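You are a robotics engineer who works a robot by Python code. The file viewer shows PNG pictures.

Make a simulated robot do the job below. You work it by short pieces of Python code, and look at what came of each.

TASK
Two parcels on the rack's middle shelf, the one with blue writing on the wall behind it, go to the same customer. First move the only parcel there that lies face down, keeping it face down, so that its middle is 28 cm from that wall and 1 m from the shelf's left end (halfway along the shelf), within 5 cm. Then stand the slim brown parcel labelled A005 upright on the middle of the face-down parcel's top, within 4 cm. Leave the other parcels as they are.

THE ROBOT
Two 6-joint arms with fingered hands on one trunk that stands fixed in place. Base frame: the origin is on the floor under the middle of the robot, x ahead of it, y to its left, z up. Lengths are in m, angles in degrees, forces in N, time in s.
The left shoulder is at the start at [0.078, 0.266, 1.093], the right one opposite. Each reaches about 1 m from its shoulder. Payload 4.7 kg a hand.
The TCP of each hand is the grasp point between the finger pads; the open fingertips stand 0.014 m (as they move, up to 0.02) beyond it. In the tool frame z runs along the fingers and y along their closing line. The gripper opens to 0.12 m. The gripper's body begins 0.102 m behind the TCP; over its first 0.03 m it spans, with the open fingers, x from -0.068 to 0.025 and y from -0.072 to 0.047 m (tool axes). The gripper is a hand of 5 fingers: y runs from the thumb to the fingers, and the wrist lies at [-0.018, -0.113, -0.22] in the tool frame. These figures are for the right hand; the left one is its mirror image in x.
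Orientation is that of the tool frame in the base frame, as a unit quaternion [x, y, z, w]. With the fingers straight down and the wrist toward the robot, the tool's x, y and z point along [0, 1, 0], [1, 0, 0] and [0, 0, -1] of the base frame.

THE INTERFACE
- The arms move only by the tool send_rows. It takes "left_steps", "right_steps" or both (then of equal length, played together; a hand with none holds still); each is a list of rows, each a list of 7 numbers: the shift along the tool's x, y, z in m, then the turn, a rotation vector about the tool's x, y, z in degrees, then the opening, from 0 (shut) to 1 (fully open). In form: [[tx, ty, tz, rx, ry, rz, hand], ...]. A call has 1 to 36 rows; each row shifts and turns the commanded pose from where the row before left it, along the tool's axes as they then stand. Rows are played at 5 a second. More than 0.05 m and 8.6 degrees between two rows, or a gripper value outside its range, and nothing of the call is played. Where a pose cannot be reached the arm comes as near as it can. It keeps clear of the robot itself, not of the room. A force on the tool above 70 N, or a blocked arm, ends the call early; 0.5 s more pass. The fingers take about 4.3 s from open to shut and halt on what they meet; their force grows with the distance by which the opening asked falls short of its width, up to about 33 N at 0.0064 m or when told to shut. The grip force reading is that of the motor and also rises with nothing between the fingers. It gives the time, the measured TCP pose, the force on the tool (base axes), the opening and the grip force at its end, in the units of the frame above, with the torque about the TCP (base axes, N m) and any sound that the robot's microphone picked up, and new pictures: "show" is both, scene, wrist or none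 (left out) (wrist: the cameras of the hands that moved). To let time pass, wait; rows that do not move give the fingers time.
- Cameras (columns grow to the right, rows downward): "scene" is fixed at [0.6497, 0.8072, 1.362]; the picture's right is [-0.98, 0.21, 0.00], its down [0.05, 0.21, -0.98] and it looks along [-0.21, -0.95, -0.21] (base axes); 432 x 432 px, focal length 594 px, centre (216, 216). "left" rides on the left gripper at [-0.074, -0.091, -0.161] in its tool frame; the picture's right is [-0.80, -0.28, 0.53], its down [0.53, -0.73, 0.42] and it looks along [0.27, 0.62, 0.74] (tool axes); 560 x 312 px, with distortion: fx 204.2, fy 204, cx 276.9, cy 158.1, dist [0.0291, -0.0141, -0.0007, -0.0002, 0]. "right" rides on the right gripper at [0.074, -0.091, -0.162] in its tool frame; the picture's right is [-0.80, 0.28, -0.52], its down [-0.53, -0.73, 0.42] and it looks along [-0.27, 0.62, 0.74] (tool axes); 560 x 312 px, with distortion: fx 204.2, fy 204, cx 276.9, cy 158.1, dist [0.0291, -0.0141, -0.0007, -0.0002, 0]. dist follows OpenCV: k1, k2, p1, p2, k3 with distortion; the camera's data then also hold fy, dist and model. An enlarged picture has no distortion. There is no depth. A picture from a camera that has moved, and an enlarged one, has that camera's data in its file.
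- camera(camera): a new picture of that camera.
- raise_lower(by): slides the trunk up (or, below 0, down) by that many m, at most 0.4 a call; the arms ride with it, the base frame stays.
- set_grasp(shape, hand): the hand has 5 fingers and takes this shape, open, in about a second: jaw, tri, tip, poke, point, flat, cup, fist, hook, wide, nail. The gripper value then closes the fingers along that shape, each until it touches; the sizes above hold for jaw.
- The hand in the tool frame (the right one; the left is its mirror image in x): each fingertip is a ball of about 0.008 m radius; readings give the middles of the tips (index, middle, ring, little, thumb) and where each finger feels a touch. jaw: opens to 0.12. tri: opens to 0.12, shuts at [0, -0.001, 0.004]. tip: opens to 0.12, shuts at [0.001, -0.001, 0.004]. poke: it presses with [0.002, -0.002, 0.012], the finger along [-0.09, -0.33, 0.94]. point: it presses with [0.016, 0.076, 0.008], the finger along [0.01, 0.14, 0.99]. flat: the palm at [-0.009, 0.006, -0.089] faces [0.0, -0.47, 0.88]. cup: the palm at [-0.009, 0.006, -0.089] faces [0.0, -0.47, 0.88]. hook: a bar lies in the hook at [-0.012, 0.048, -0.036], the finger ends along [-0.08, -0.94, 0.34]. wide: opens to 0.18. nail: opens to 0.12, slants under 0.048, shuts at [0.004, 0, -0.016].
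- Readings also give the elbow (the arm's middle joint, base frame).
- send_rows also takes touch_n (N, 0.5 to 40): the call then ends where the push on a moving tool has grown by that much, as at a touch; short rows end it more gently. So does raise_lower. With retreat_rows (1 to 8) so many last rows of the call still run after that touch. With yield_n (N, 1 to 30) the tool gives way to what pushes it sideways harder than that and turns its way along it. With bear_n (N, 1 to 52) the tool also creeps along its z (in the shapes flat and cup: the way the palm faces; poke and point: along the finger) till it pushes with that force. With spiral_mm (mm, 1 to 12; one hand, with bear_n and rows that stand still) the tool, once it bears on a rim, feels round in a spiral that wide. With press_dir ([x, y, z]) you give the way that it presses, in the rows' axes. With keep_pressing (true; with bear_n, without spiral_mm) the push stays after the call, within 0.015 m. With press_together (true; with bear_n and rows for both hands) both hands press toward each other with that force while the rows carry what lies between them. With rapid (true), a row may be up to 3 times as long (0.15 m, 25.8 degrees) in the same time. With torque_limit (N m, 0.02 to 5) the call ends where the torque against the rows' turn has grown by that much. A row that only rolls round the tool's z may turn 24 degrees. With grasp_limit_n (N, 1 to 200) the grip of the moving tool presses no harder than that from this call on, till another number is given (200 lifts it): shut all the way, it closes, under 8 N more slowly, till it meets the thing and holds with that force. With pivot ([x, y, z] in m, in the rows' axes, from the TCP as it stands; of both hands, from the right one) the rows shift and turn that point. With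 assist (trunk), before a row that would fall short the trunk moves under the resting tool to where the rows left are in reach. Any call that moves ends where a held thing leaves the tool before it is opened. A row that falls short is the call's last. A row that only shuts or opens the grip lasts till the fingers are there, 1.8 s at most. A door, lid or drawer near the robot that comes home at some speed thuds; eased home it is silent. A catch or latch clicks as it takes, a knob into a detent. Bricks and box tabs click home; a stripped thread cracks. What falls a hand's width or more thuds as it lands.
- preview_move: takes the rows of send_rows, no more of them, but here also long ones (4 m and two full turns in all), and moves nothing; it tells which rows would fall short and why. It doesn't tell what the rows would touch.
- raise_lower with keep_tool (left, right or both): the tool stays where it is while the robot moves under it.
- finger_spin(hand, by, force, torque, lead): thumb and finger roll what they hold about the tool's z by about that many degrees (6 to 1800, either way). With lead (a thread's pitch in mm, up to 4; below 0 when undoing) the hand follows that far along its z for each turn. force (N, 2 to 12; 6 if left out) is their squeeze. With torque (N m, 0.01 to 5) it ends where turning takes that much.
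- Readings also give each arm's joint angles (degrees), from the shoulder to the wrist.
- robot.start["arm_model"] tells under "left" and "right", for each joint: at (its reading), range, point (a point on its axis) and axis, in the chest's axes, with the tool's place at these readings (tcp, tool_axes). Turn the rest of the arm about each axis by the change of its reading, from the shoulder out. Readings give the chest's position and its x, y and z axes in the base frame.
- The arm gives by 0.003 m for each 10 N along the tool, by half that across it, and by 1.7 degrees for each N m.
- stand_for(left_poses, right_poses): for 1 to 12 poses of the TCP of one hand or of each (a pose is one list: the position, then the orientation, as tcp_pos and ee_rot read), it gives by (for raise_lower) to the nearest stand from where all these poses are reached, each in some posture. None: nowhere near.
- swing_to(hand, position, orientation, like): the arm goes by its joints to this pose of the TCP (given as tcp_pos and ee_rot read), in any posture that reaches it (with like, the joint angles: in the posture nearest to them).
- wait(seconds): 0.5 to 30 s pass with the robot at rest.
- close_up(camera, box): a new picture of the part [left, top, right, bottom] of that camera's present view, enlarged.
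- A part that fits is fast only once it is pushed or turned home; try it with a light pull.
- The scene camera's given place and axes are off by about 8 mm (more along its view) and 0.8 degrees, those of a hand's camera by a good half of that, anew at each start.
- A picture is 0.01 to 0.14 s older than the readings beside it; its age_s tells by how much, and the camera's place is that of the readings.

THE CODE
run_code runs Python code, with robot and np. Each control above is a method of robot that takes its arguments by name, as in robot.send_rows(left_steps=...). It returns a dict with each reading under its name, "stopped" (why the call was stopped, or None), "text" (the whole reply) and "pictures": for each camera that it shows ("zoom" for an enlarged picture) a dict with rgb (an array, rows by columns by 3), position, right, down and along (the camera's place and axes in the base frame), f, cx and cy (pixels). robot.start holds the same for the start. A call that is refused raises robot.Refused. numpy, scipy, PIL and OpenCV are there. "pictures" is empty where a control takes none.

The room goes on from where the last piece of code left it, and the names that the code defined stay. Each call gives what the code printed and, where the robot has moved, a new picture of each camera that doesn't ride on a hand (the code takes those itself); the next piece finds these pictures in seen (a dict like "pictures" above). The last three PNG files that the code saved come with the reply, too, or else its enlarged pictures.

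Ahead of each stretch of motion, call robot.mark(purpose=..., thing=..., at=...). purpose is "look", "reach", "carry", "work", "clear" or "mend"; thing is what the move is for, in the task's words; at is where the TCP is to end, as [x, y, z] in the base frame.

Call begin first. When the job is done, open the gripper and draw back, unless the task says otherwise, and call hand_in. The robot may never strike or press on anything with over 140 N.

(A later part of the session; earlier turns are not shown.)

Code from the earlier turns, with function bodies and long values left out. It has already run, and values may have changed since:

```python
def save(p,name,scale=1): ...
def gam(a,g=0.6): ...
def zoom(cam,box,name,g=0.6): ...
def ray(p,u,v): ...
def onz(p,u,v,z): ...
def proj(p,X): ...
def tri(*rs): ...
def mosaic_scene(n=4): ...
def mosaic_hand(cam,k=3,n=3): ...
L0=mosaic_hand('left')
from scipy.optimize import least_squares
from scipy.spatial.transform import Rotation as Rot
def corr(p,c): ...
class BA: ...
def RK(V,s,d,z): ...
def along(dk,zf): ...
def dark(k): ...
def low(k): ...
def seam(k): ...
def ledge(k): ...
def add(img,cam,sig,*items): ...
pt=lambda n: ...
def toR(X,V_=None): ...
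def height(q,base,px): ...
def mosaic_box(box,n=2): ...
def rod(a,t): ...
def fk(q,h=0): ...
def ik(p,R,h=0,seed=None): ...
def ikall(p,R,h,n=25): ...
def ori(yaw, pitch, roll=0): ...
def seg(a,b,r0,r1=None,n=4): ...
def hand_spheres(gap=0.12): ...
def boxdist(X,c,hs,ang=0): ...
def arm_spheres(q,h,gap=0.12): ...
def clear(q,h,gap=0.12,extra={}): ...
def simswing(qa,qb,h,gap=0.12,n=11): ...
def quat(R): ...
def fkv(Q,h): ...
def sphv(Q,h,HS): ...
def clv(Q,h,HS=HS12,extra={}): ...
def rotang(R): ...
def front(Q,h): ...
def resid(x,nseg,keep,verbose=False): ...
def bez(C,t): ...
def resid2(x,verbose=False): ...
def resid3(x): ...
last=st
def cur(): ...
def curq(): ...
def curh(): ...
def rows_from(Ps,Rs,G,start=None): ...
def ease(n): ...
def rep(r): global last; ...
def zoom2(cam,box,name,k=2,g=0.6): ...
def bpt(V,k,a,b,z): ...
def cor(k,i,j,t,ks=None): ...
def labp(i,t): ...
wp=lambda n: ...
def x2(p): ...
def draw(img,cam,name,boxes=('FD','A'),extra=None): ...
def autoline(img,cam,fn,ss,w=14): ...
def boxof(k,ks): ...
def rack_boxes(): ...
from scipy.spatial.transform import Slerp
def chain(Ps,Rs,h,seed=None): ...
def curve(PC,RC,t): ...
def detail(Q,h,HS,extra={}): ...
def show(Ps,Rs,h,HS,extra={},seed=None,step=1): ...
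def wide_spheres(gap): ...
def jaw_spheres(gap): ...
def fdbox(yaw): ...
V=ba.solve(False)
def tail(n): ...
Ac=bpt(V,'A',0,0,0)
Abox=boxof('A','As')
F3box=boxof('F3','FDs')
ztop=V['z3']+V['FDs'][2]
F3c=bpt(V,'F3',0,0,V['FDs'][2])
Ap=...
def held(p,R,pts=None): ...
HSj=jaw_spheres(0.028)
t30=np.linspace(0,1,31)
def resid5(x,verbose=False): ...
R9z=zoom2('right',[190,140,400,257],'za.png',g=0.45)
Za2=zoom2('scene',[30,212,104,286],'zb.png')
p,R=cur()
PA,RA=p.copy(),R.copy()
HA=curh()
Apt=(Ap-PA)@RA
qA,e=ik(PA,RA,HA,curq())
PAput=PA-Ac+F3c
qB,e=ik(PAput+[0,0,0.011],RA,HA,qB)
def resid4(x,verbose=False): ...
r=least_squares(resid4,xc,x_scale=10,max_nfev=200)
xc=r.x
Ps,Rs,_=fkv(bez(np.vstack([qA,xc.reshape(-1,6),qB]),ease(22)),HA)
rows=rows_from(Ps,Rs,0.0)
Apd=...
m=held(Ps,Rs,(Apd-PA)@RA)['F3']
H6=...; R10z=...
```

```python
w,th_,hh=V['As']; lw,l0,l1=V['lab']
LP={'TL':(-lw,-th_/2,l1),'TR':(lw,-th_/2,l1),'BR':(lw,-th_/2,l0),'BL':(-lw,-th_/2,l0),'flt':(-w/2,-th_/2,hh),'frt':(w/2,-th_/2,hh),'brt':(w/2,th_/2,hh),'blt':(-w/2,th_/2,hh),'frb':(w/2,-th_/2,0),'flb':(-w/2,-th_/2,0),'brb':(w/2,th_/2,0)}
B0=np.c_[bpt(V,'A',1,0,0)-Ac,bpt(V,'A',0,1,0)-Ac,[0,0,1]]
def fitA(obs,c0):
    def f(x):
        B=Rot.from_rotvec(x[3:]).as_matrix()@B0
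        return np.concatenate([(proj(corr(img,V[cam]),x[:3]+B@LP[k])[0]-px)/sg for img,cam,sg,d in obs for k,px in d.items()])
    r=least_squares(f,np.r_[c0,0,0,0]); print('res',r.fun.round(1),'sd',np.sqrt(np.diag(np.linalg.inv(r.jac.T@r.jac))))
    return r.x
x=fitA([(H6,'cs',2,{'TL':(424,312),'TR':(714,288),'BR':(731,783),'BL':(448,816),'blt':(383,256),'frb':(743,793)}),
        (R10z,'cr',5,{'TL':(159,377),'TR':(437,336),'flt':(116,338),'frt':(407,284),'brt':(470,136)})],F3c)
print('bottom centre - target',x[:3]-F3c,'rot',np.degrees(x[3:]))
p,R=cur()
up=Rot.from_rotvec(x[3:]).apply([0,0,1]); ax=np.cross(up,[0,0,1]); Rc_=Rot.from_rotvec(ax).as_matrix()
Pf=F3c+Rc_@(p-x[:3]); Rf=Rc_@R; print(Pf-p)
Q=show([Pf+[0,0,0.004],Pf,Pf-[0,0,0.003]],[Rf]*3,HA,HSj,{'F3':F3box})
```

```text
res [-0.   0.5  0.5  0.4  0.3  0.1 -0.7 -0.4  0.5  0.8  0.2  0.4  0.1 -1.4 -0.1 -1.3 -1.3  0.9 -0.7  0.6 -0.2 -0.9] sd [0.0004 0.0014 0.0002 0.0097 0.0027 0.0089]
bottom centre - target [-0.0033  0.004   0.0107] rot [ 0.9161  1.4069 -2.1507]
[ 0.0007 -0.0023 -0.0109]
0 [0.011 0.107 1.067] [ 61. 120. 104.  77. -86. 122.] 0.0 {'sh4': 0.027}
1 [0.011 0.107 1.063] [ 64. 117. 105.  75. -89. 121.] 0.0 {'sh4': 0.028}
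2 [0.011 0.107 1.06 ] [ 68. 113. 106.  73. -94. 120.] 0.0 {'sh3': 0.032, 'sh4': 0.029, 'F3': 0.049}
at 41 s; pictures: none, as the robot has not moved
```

```python
Rc2=Rot.from_euler('z',-2,degrees=True).as_matrix()@Rc_
Pf=F3c+[0.001,0.002,0]+Rc2@(p-x[:3]); Rf=Rc2@R; print(Pf-p)
Ps=np.array([p+(Pf-p)*[0.4,0.4,0.3],p+(Pf-p)*[0.8,0.8,0.55],Pf+[0,0,0.0027],Pf+[0,0,0.001],Pf+[0,0,-0.0005],Pf+[0,0,-0.002]])
Rs=Slerp([0,1],Rot.from_matrix([R,Rf]))([0.4,0.8,1,1,1,1]).as_matrix()
Q=show(Ps,Rs,HA,HSj,{'F3':F3box})
rows=rows_from(Ps,Rs,0.0); print(robot.preview_move(right_steps=rows)['text'])
A2box=(np.r_[toR(F3c)[:2],ztop+hh/2],Abox[1],Abox[2]-np.radians(4))
bk=-np.r_[Rf[:2,2],0]; bk/=np.linalg.norm(bk)
Pr,Rr_=curve([Pf,Pf+0.07*bk+[0,0,0.03],Pf+0.12*bk+[0,0.01,0.035],Pf+0.15*bk+[0,0.11,0.025]],[Rf,Rf],ease(12))
_=show(Pr,Rr_,HA,jaw_spheres(0.06),{'F3':F3box,'A':A2box},seed=Q[-2])
```

```text
[ 0.0015  0.0002 -0.0109]
0 [0.009 0.105 1.07 ] [ 56. 125. 103.  81. -81. 123.] 0.0 {'sh4': 0.027}
1 [0.009 0.106 1.068] [ 57. 124. 104.  79. -82. 124.] 0.0 {'sh4': 0.029}
2 [0.009 0.106 1.065] [ 58. 123. 105.  78. -84. 125.] 0.0 {'sh4': 0.031}
3 [0.009 0.106 1.064] [ 59. 122. 105.  77. -85. 125.] 0.0 {'sh4': 0.031}
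4 [0.009 0.106 1.062] [ 59. 122. 106.  77. -85. 125.] 0.0 {'sh4': 0.031}
5 [0.009 0.106 1.061] [ 60. 121. 106.  76. -86. 125.] 0.0 {'sh4': 0.032, 'F3': 0.05}
every row is in reach
right fingertips at the last pose, as now bent (base frame): [[0.429, -0.608, 1.066], [0.424, -0.609, 1.048], [0.415, -0.612, 1.029], [0.396, -0.611, 1.016], [0.422, -0.564, 1.059]]
0 [0.017 0.099 1.067] [ 61. 122. 105.  77. -87. 124.] 0.0 {'sh4': 0.037, 'A': 0.012}
1 [0.027 0.091 1.072] [ 63. 122. 105.  78. -88. 122.] 0.0 {'sh4': 0.045, 'A': 0.012}
2 [0.038 0.08  1.078] [ 65. 122. 104.  79. -90. 121.] 0.0 {'A': 0.015}
3 [0.049 0.068 1.083] [ 67. 123. 104.  80. -91. 120.] 0.0 {'A': 0.021}
4 [0.059 0.053 1.087] [ 68. 125. 104.  82. -92. 119.] 0.0 {'sh4': 0.049, 'A': 0.032}
5 [0.066 0.037 1.09 ] [ 69. 127. 104.  84. -92. 119.] 0.0 {'sh4': 0.048, 'A': 0.045}
6 [0.07  0.02  1.092] [ 69. 129. 104.  86. -92. 119.] 0.0 {'sh4': 0.048}
7 [0.07  0.001 1.092] [ 69. 132. 105.  89. -91. 121.] 0.0 {}
8 [ 0.067 -0.018  1.092] [ 69. 135. 107.  92. -90. 122.] 0.0 {}
9 [ 0.061 -0.036  1.091] [ 68. 138. 108.  95. -88. 124.] 0.0 {}
10 [ 0.054 -0.053  1.089] [ 67. 141. 109.  97. -86. 125.] 0.0 {}
11 [ 0.048 -0.066  1.088] [ 67. 144. 110. 100. -85. 126.] 0.0 {}
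at 41 s; pictures: scene
```

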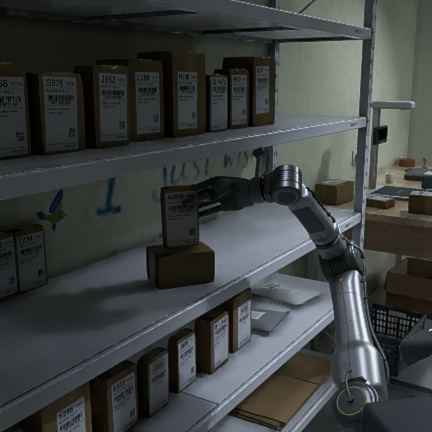

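```python
robot.mark(purpose='carry',thing='parcel A005',at=[float(v) for v in Pf])
rep(robot.send_rows(right_steps=rows,touch_n=2.5))
print(cur()[0]-Pf)
R11z=zoom2('right',[190,140,400,257],'za.png',g=0.55)
H7=mosaic_box([120,160,260,300],3); draw(H7,'cs','H2.png',('F3',))
```

```text
stopped stopped in row 5 (right hand): the force on the tool changed by as much as was asked; the commanded pose now lies on the row's line, as far along as the tool got t 42.4
tcp [ 0.4204 -0.5905  1.0678] rack [0.008  0.1056 1.0678] z [ 0.96    0.1127 -0.2563] y [ 0.1196 -0.9928  0.0115]
q [ 56.8 124.5 104.2  79.3 -82.1 124.8] h -0.4459 F [-0.3, -0.8, 0.8] gap 0.0241 gf 8.6
right_touch [[0.0071, 0.0127, 0.0057], [-0.0132, 0.013, 0.0039], None, [-0.0515, 0.011, -0.0132], [-0.0006, -0.0203, 0.0048]]
[0.0001 0.0006 0.005 ]
at 42 s; pictures: scene, za.png, H2.png
```

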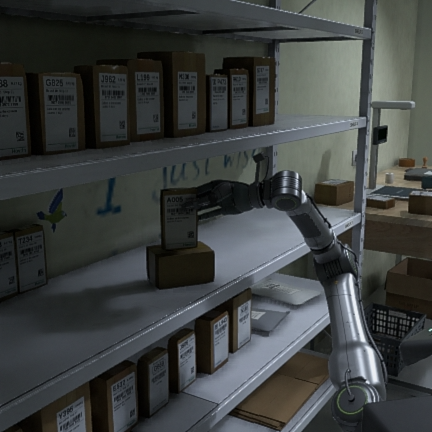

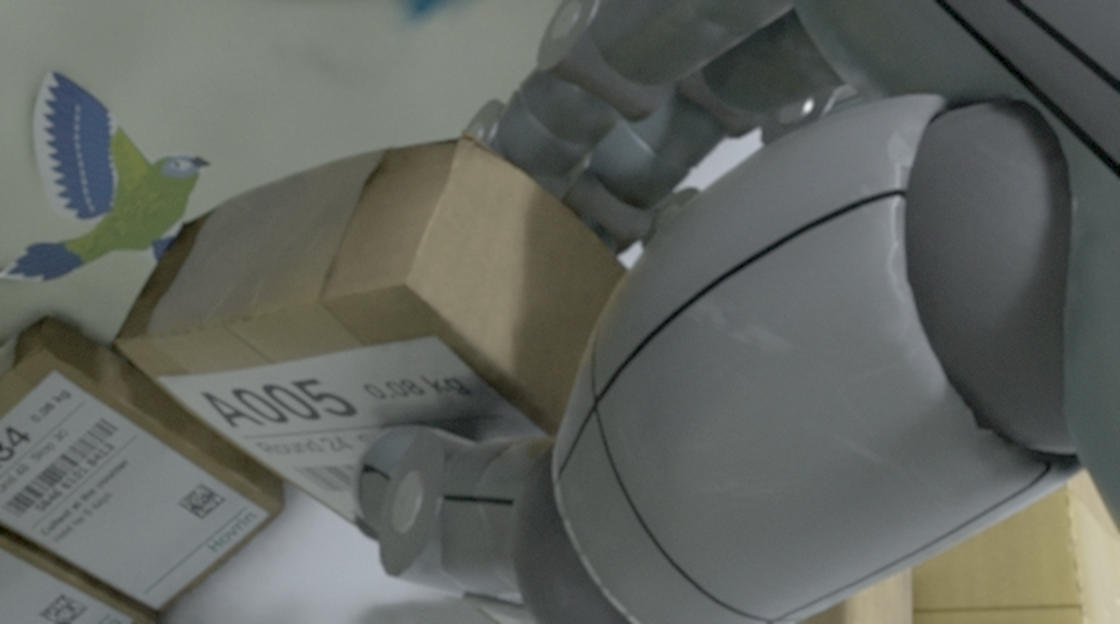

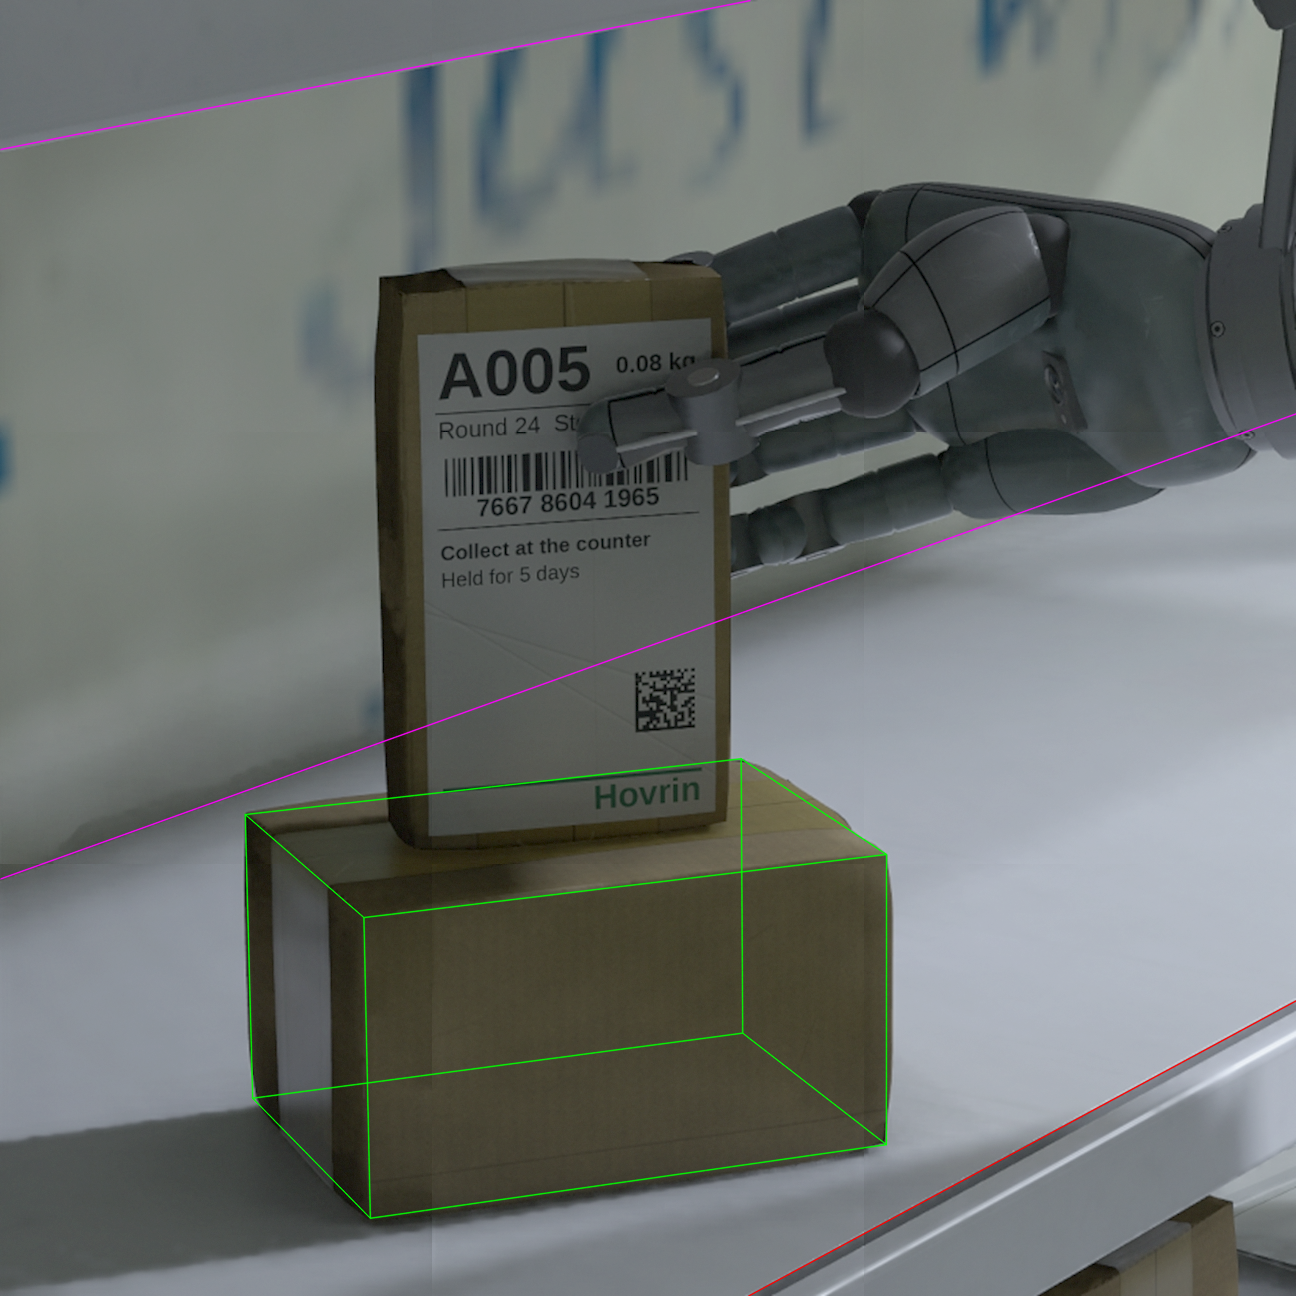

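```python
r=robot.wait(seconds=0.6); rep(r); print([l for l in r['text'].split('\n') if 'force' in l])
_=zoom2('scene',[150,222,210,282],'zb.png',g=0.5)
```

```text
stopped None t 43.0
tcp [ 0.42   -0.5896  1.0673] rack [0.0077 0.1047 1.0673] z [ 0.9603  0.1099 -0.2563] y [ 0.1169 -0.9931  0.0119]
q [ 56.5 124.8 104.2  79.5 -81.8 125. ] h -0.4459 F [0.4, 0.2, 0.3] gap 0.0243 gf 8.7
right_touch [[0.0068, 0.0133, 0.0044], [-0.0131, 0.013, 0.0043], None, [-0.0512, 0.0108, -0.0144], [0.0007, -0.0193, 0.0032]]
['left_force: [-0.5, -1.3, -1.5]', 'left_mean force: [-0.23, 0.03, -0.09]', 'left_gripper_force: 0.0', 'right_force: [0.4, 0.2, 0.3]', 'right_mean force: [-0.05, 0.13, 0.48]', 'right_gripper_force: 8.7']
at 43 s; pictures: scene, zb.png
```

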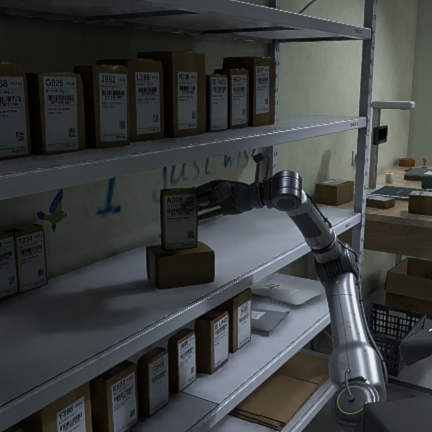

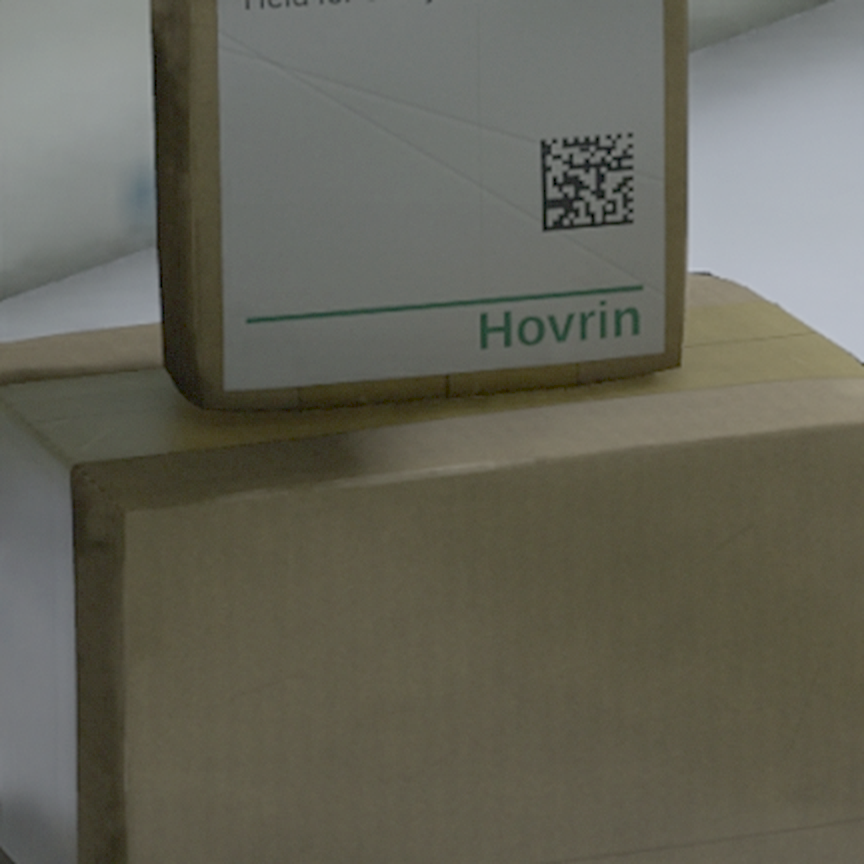

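```python
p,R=cur()
Pend=p+0.15*bk+[0,0.105,0.018]
robot.mark(purpose='clear',thing='parcel A005',at=[float(v) for v in Pend])
rep(robot.send_rows(right_steps=[[0,0,0,0,0,0,0.36]]))
print(last['right_fingertips'])
R12z=zoom2('right',[190,140,400,257],'za.png',g=0.55)
H8=mosaic_box([120,160,260,300],2); draw(H8,'cs','H2.png',('F3',))
p,R=cur()
Pr,Rr_=curve([p,p+0.07*bk+[0,0,0.025],p+0.12*bk+[0,0.01,0.028],Pend],[R,R],ease(13))
_=show(Pr,Rr_,HA,jaw_spheres(0.065),{'F3':F3box,'A':A2box},step=2)
_=show(Pr[6:],Rr_[6:],HA,wide_spheres(0.13),{'F3':F3box,'A':A2box},step=2)
rows=rows_from(Pr,Rr_,np.linspace(0.38,0.7,13)); print(robot.preview_move(right_steps=rows)['text'])
```

```text
stopped None t 44.6
tcp [ 0.4201 -0.5895  1.0673] rack [0.0075 0.1047 1.0673] z [ 0.9602  0.1111 -0.2564] y [ 0.1184 -0.9929  0.0131]
q [ 56.5 124.8 104.2  79.5 -81.8 125. ] h -0.4459 F [-0.3, 0.2, -0.1] gap 0.0638 gf 0.1
[[0.0071, 0.0408, 0.0047], [-0.013, 0.0414, 0.0048], [-0.033, 0.041, -0.0003], [-0.0509, 0.0434, -0.0136], [-0.0005, -0.0417, 0.0045]]
0 [0.015 0.099 1.071] [ 58. 124. 104.  80. -84. 124.] 0.0 {'sh4': 0.036, 'A': 0.016}
2 [0.034 0.081 1.079] [ 63. 124. 104.  80. -88. 121.] 0.0 {'A': 0.017}
4 [0.055 0.058 1.086] [ 67. 125. 103.  82. -91. 119.] 0.0 {'A': 0.028}
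6 [0.068 0.029 1.09 ] [ 69. 128. 104.  85. -92. 119.] 0.0 {'sh4': 0.049}
8 [ 0.07  -0.005  1.09 ] [ 70. 132. 106.  90. -92. 121.] 0.0 {}
10 [ 0.062 -0.038  1.088] [ 69. 138. 108.  95. -89. 124.] 0.0 {}
12 [ 0.05  -0.063  1.085] [ 67. 143. 110.  99. -86. 126.] 0.0 {}
0 [0.068 0.029 1.09 ] [ 69. 128. 104.  85. -92. 119.] 0.0 {'sh4': 0.049}
2 [ 0.07  -0.005  1.09 ] [ 70. 132. 106.  90. -92. 121.] 0.0 {}
4 [ 0.062 -0.038  1.088] [ 69. 138. 108.  95. -89. 124.] 0.0 {}
6 [ 0.05  -0.063  1.085] [ 67. 143. 110.  99. -86. 126.] 0.0 {}
every row is in reach
right fingertips at the last pose, as now bent (base frame): [[0.283, -0.541, 1.091], [0.278, -0.542, 1.071], [0.268, -0.543, 1.053], [0.251, -0.549, 1.04], [0.271, -0.459, 1.083]]
at 45 s; pictures: scene, za.png, H2.png
```

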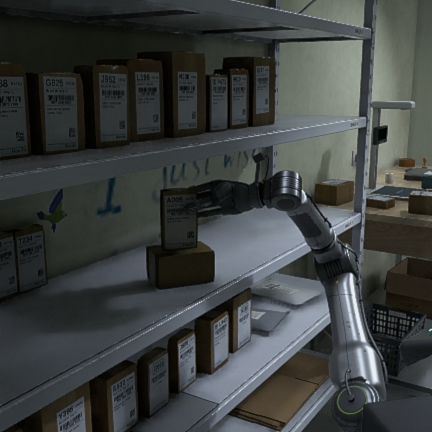

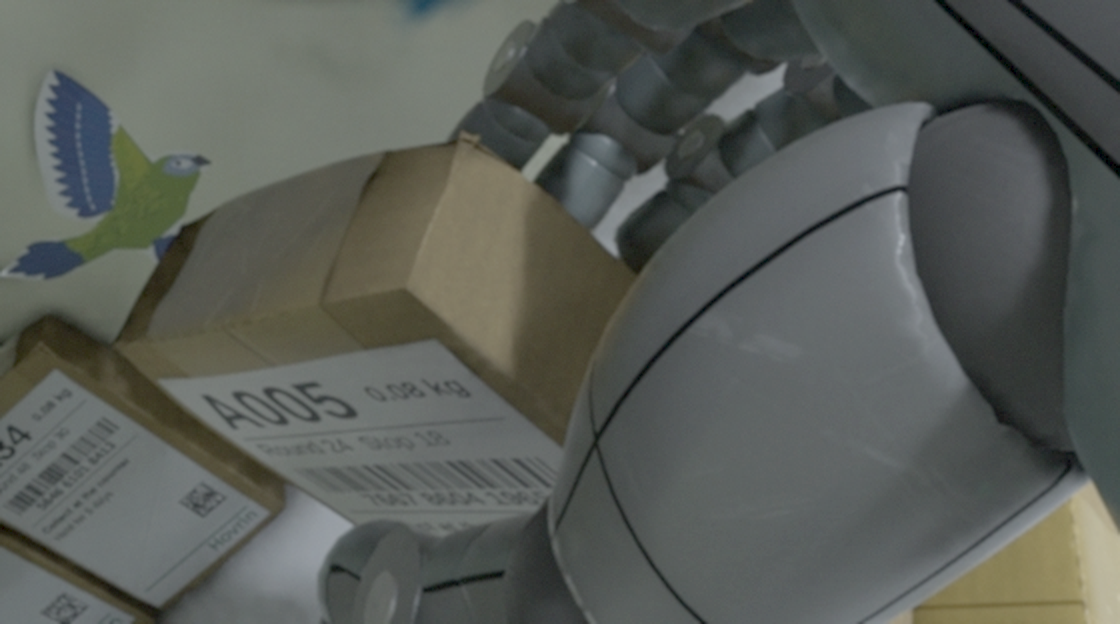

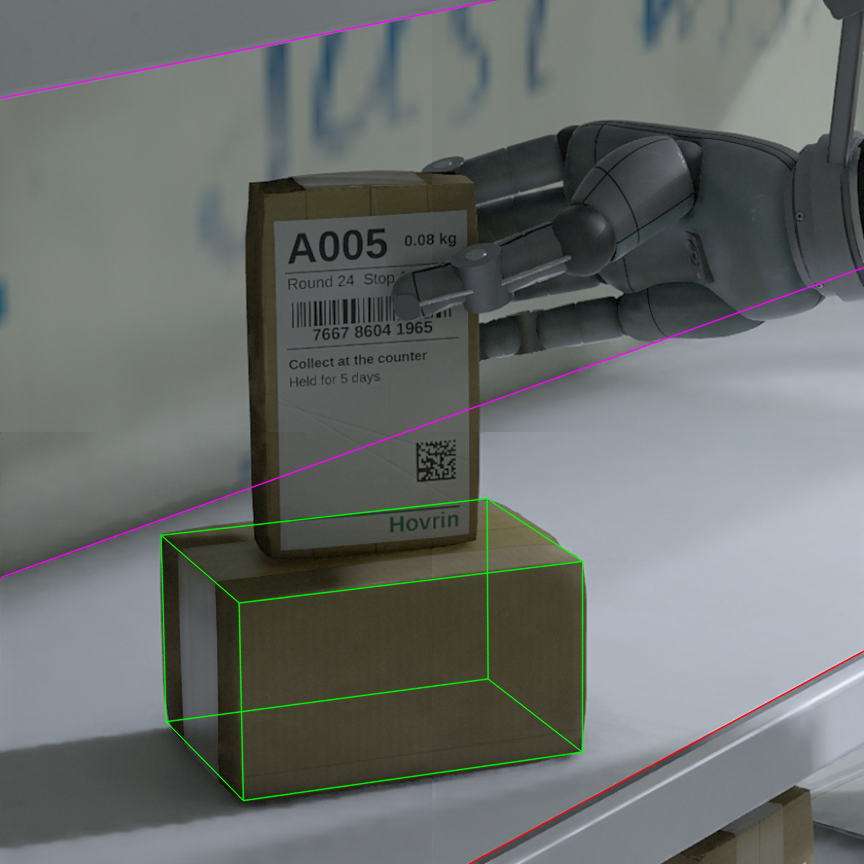

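```python
rep(robot.send_rows(right_steps=rows))
R13=mosaic_hand('right'); draw(R13,'cr','R3.png',('F3',))
S2=mosaic_scene(4); draw(S2,'cs','S2.png',('F3',))
```

```text
stopped None t 47.9
tcp [ 0.2726 -0.4993  1.0856] rack [ 0.0479 -0.0634  1.0856] z [ 0.9606  0.1061 -0.2568] y [ 0.1152 -0.9931  0.0206]
q [ 67.3 142.7 110.5  98.9 -85.8 126.1] h -0.4459 F [-0.4, -0.2, 0.3] gap 0.1272 gf 0.2
at 48 s; pictures: scene, R3.png, S2.png
```

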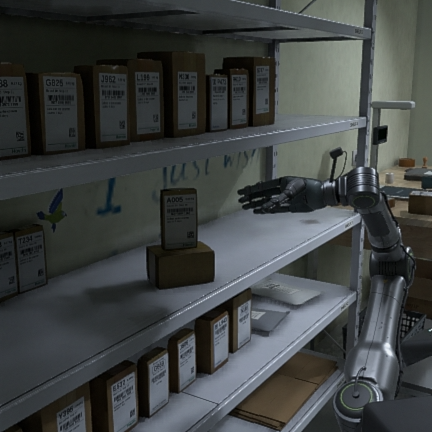

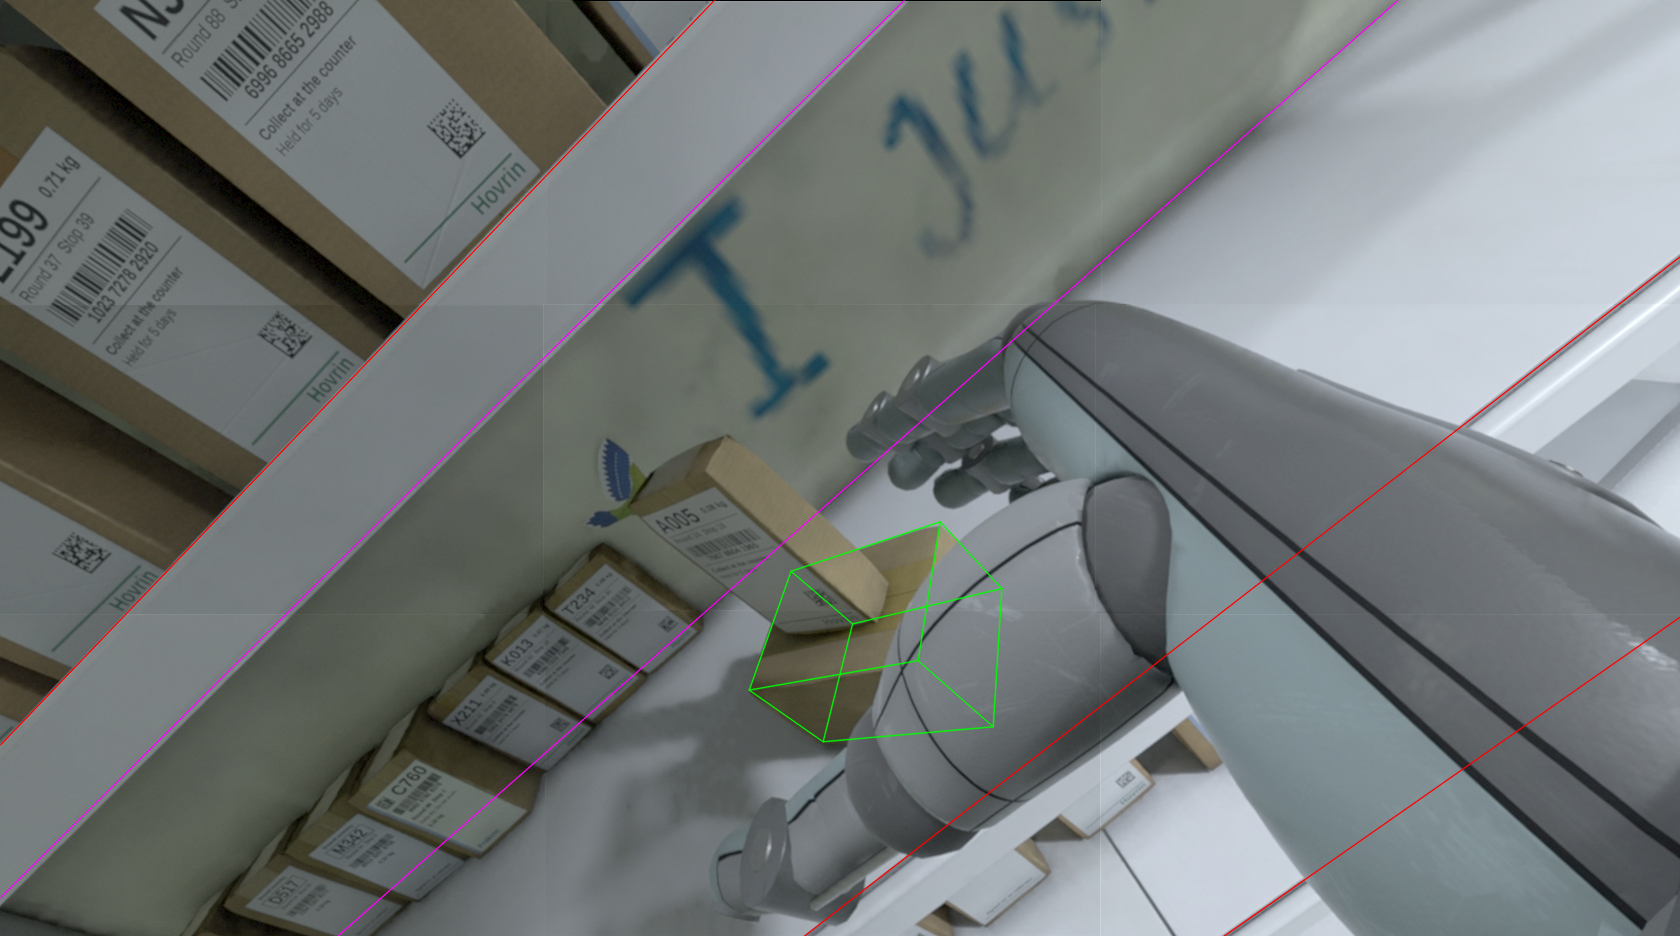

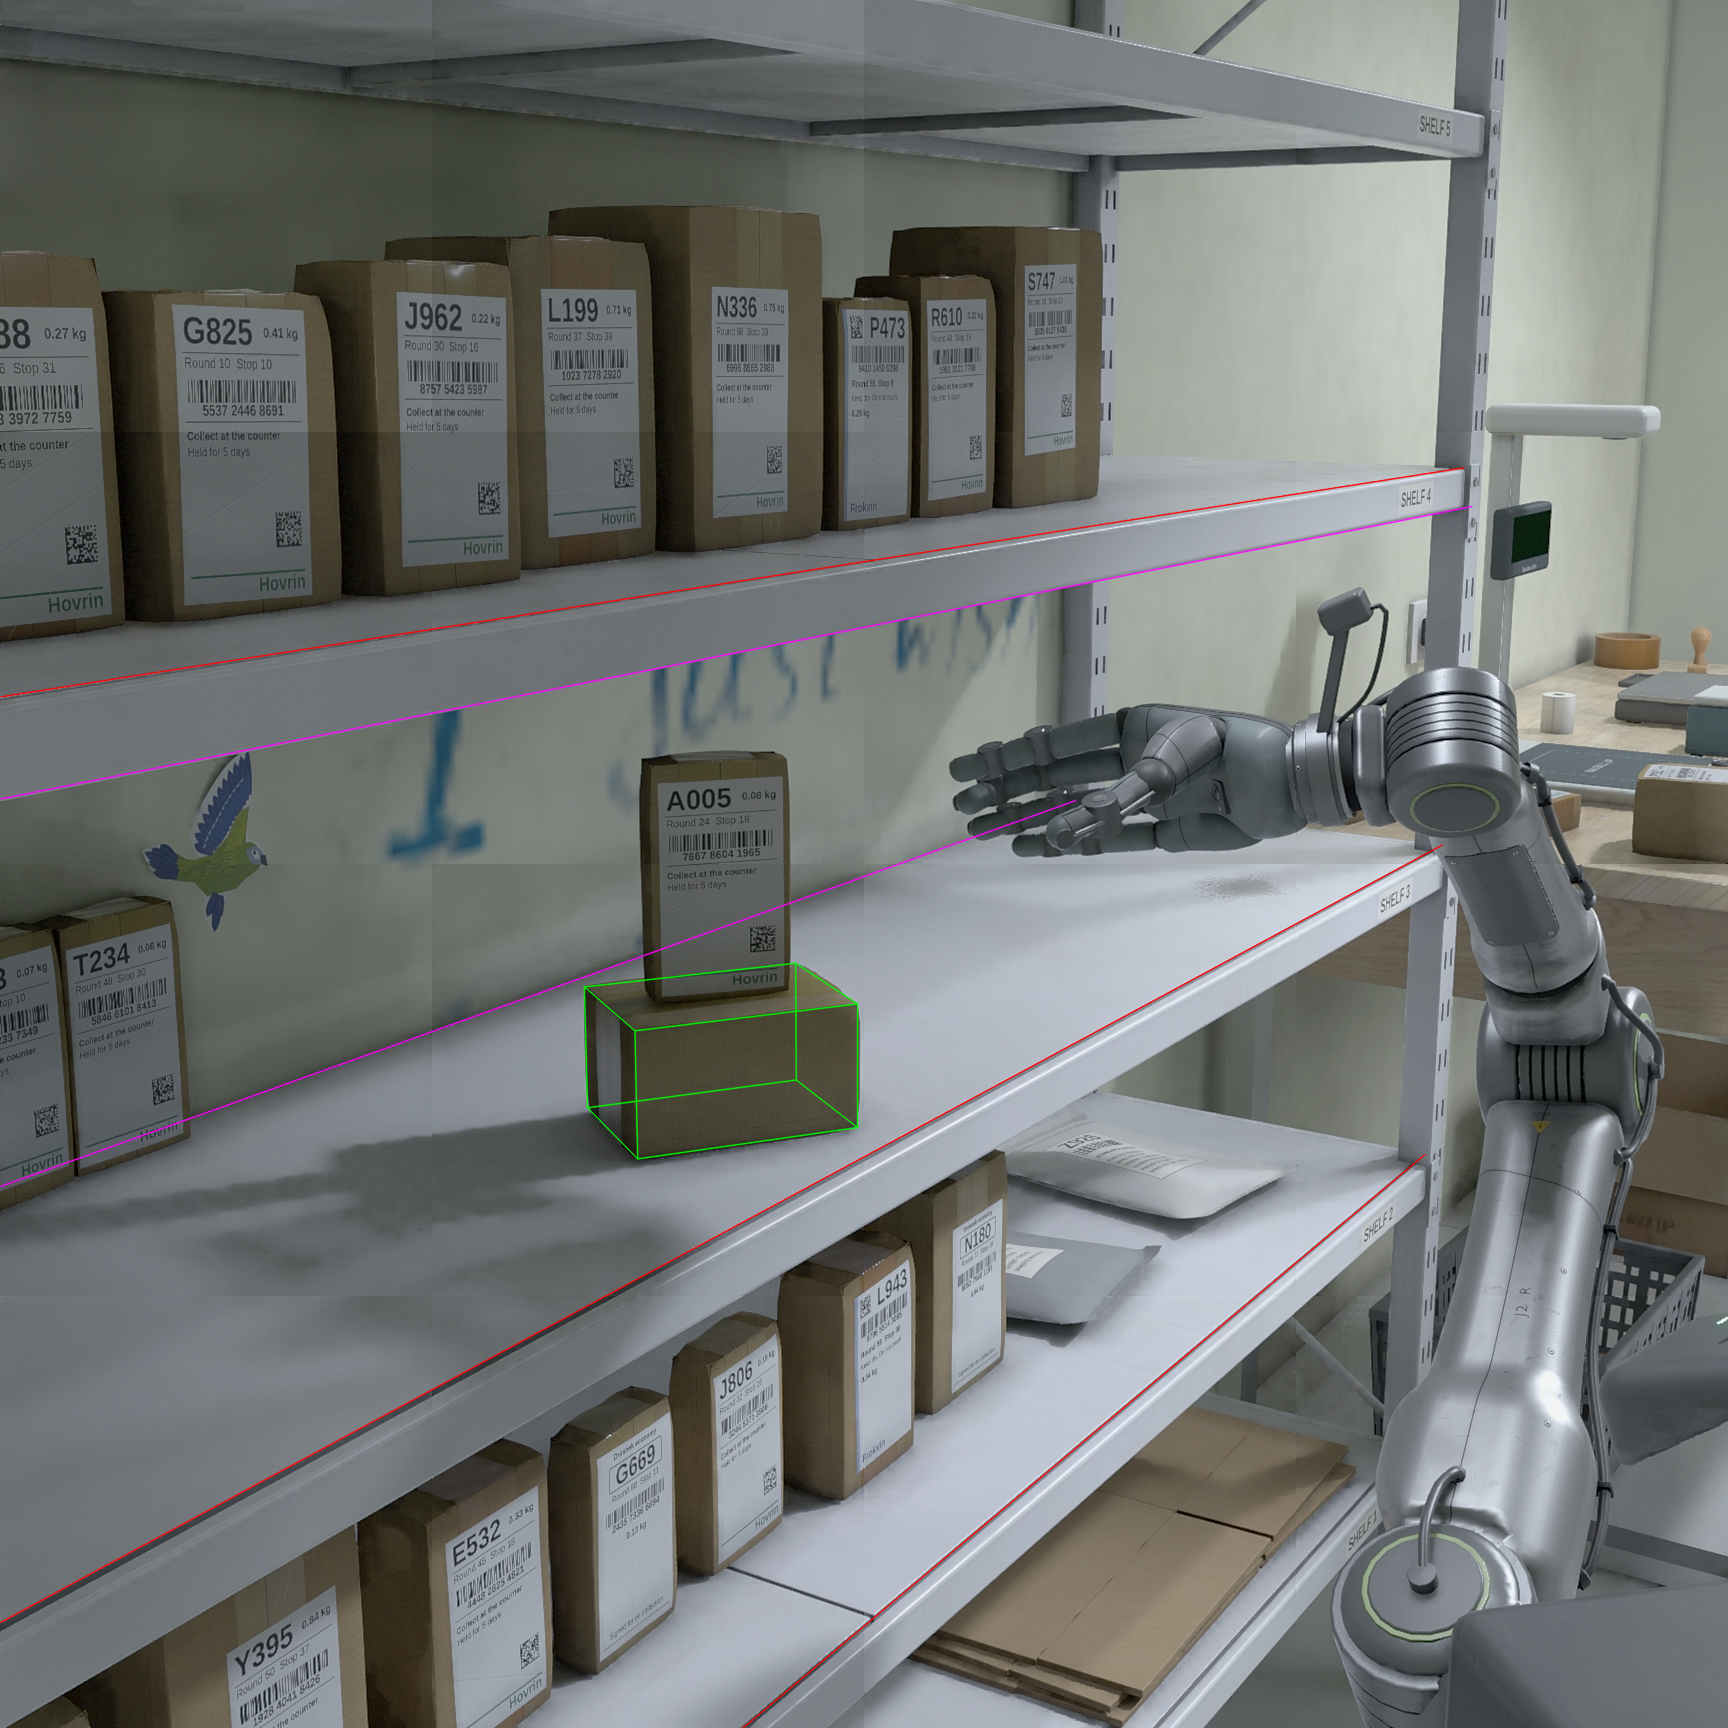

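```python
x=fitA([(S2,'cs',1.5,{'TL':(658,783),'TR':(782,776),'BR':(784,987),'BL':(663,997),'blt':(642,758),'frb':(789,991)}),
        (R13,'cr',2,{'TR':(716,487),'frt':(706,473),'brt':(727,436),'frb':(877,623),'brb':(888,584)})],F3c)
print('A005 bottom centre - FD top centre',x[:3]-F3c,'rot',np.degrees(x[3:]))
le=toR(onz(corr(L0,V['cl']),968,150,V['z3']))
print('left end s',le,'FD from left end',V['F3'][0]-le[0],'from wall',V['dw']-V['F3'][1])
```

```text
res [ 0.1  0.7  0.7  0.6  0.1 -0.1 -0.8  0.   0.4  0.7  0.1  0.3 -0.5 -0.4 -0.9 -0.4  0.1 -1.  -0.4 -0.2 -0.   0.1] sd [0.0006 0.0012 0.0004 0.0075 0.0046 0.0236]
A005 bottom centre - FD top centre [0.0015 0.0042 0.0042] rot [-0.233  -0.0485 -3.4776]
left end s [-0.9863  0.0026  0.8764] FD from left end 0.9840136909391146 from wall 0.27895487588379403
at 48 s; pictures: none, as the robot has not moved
```

Request:
hand_in()

```text
Handed in.
```

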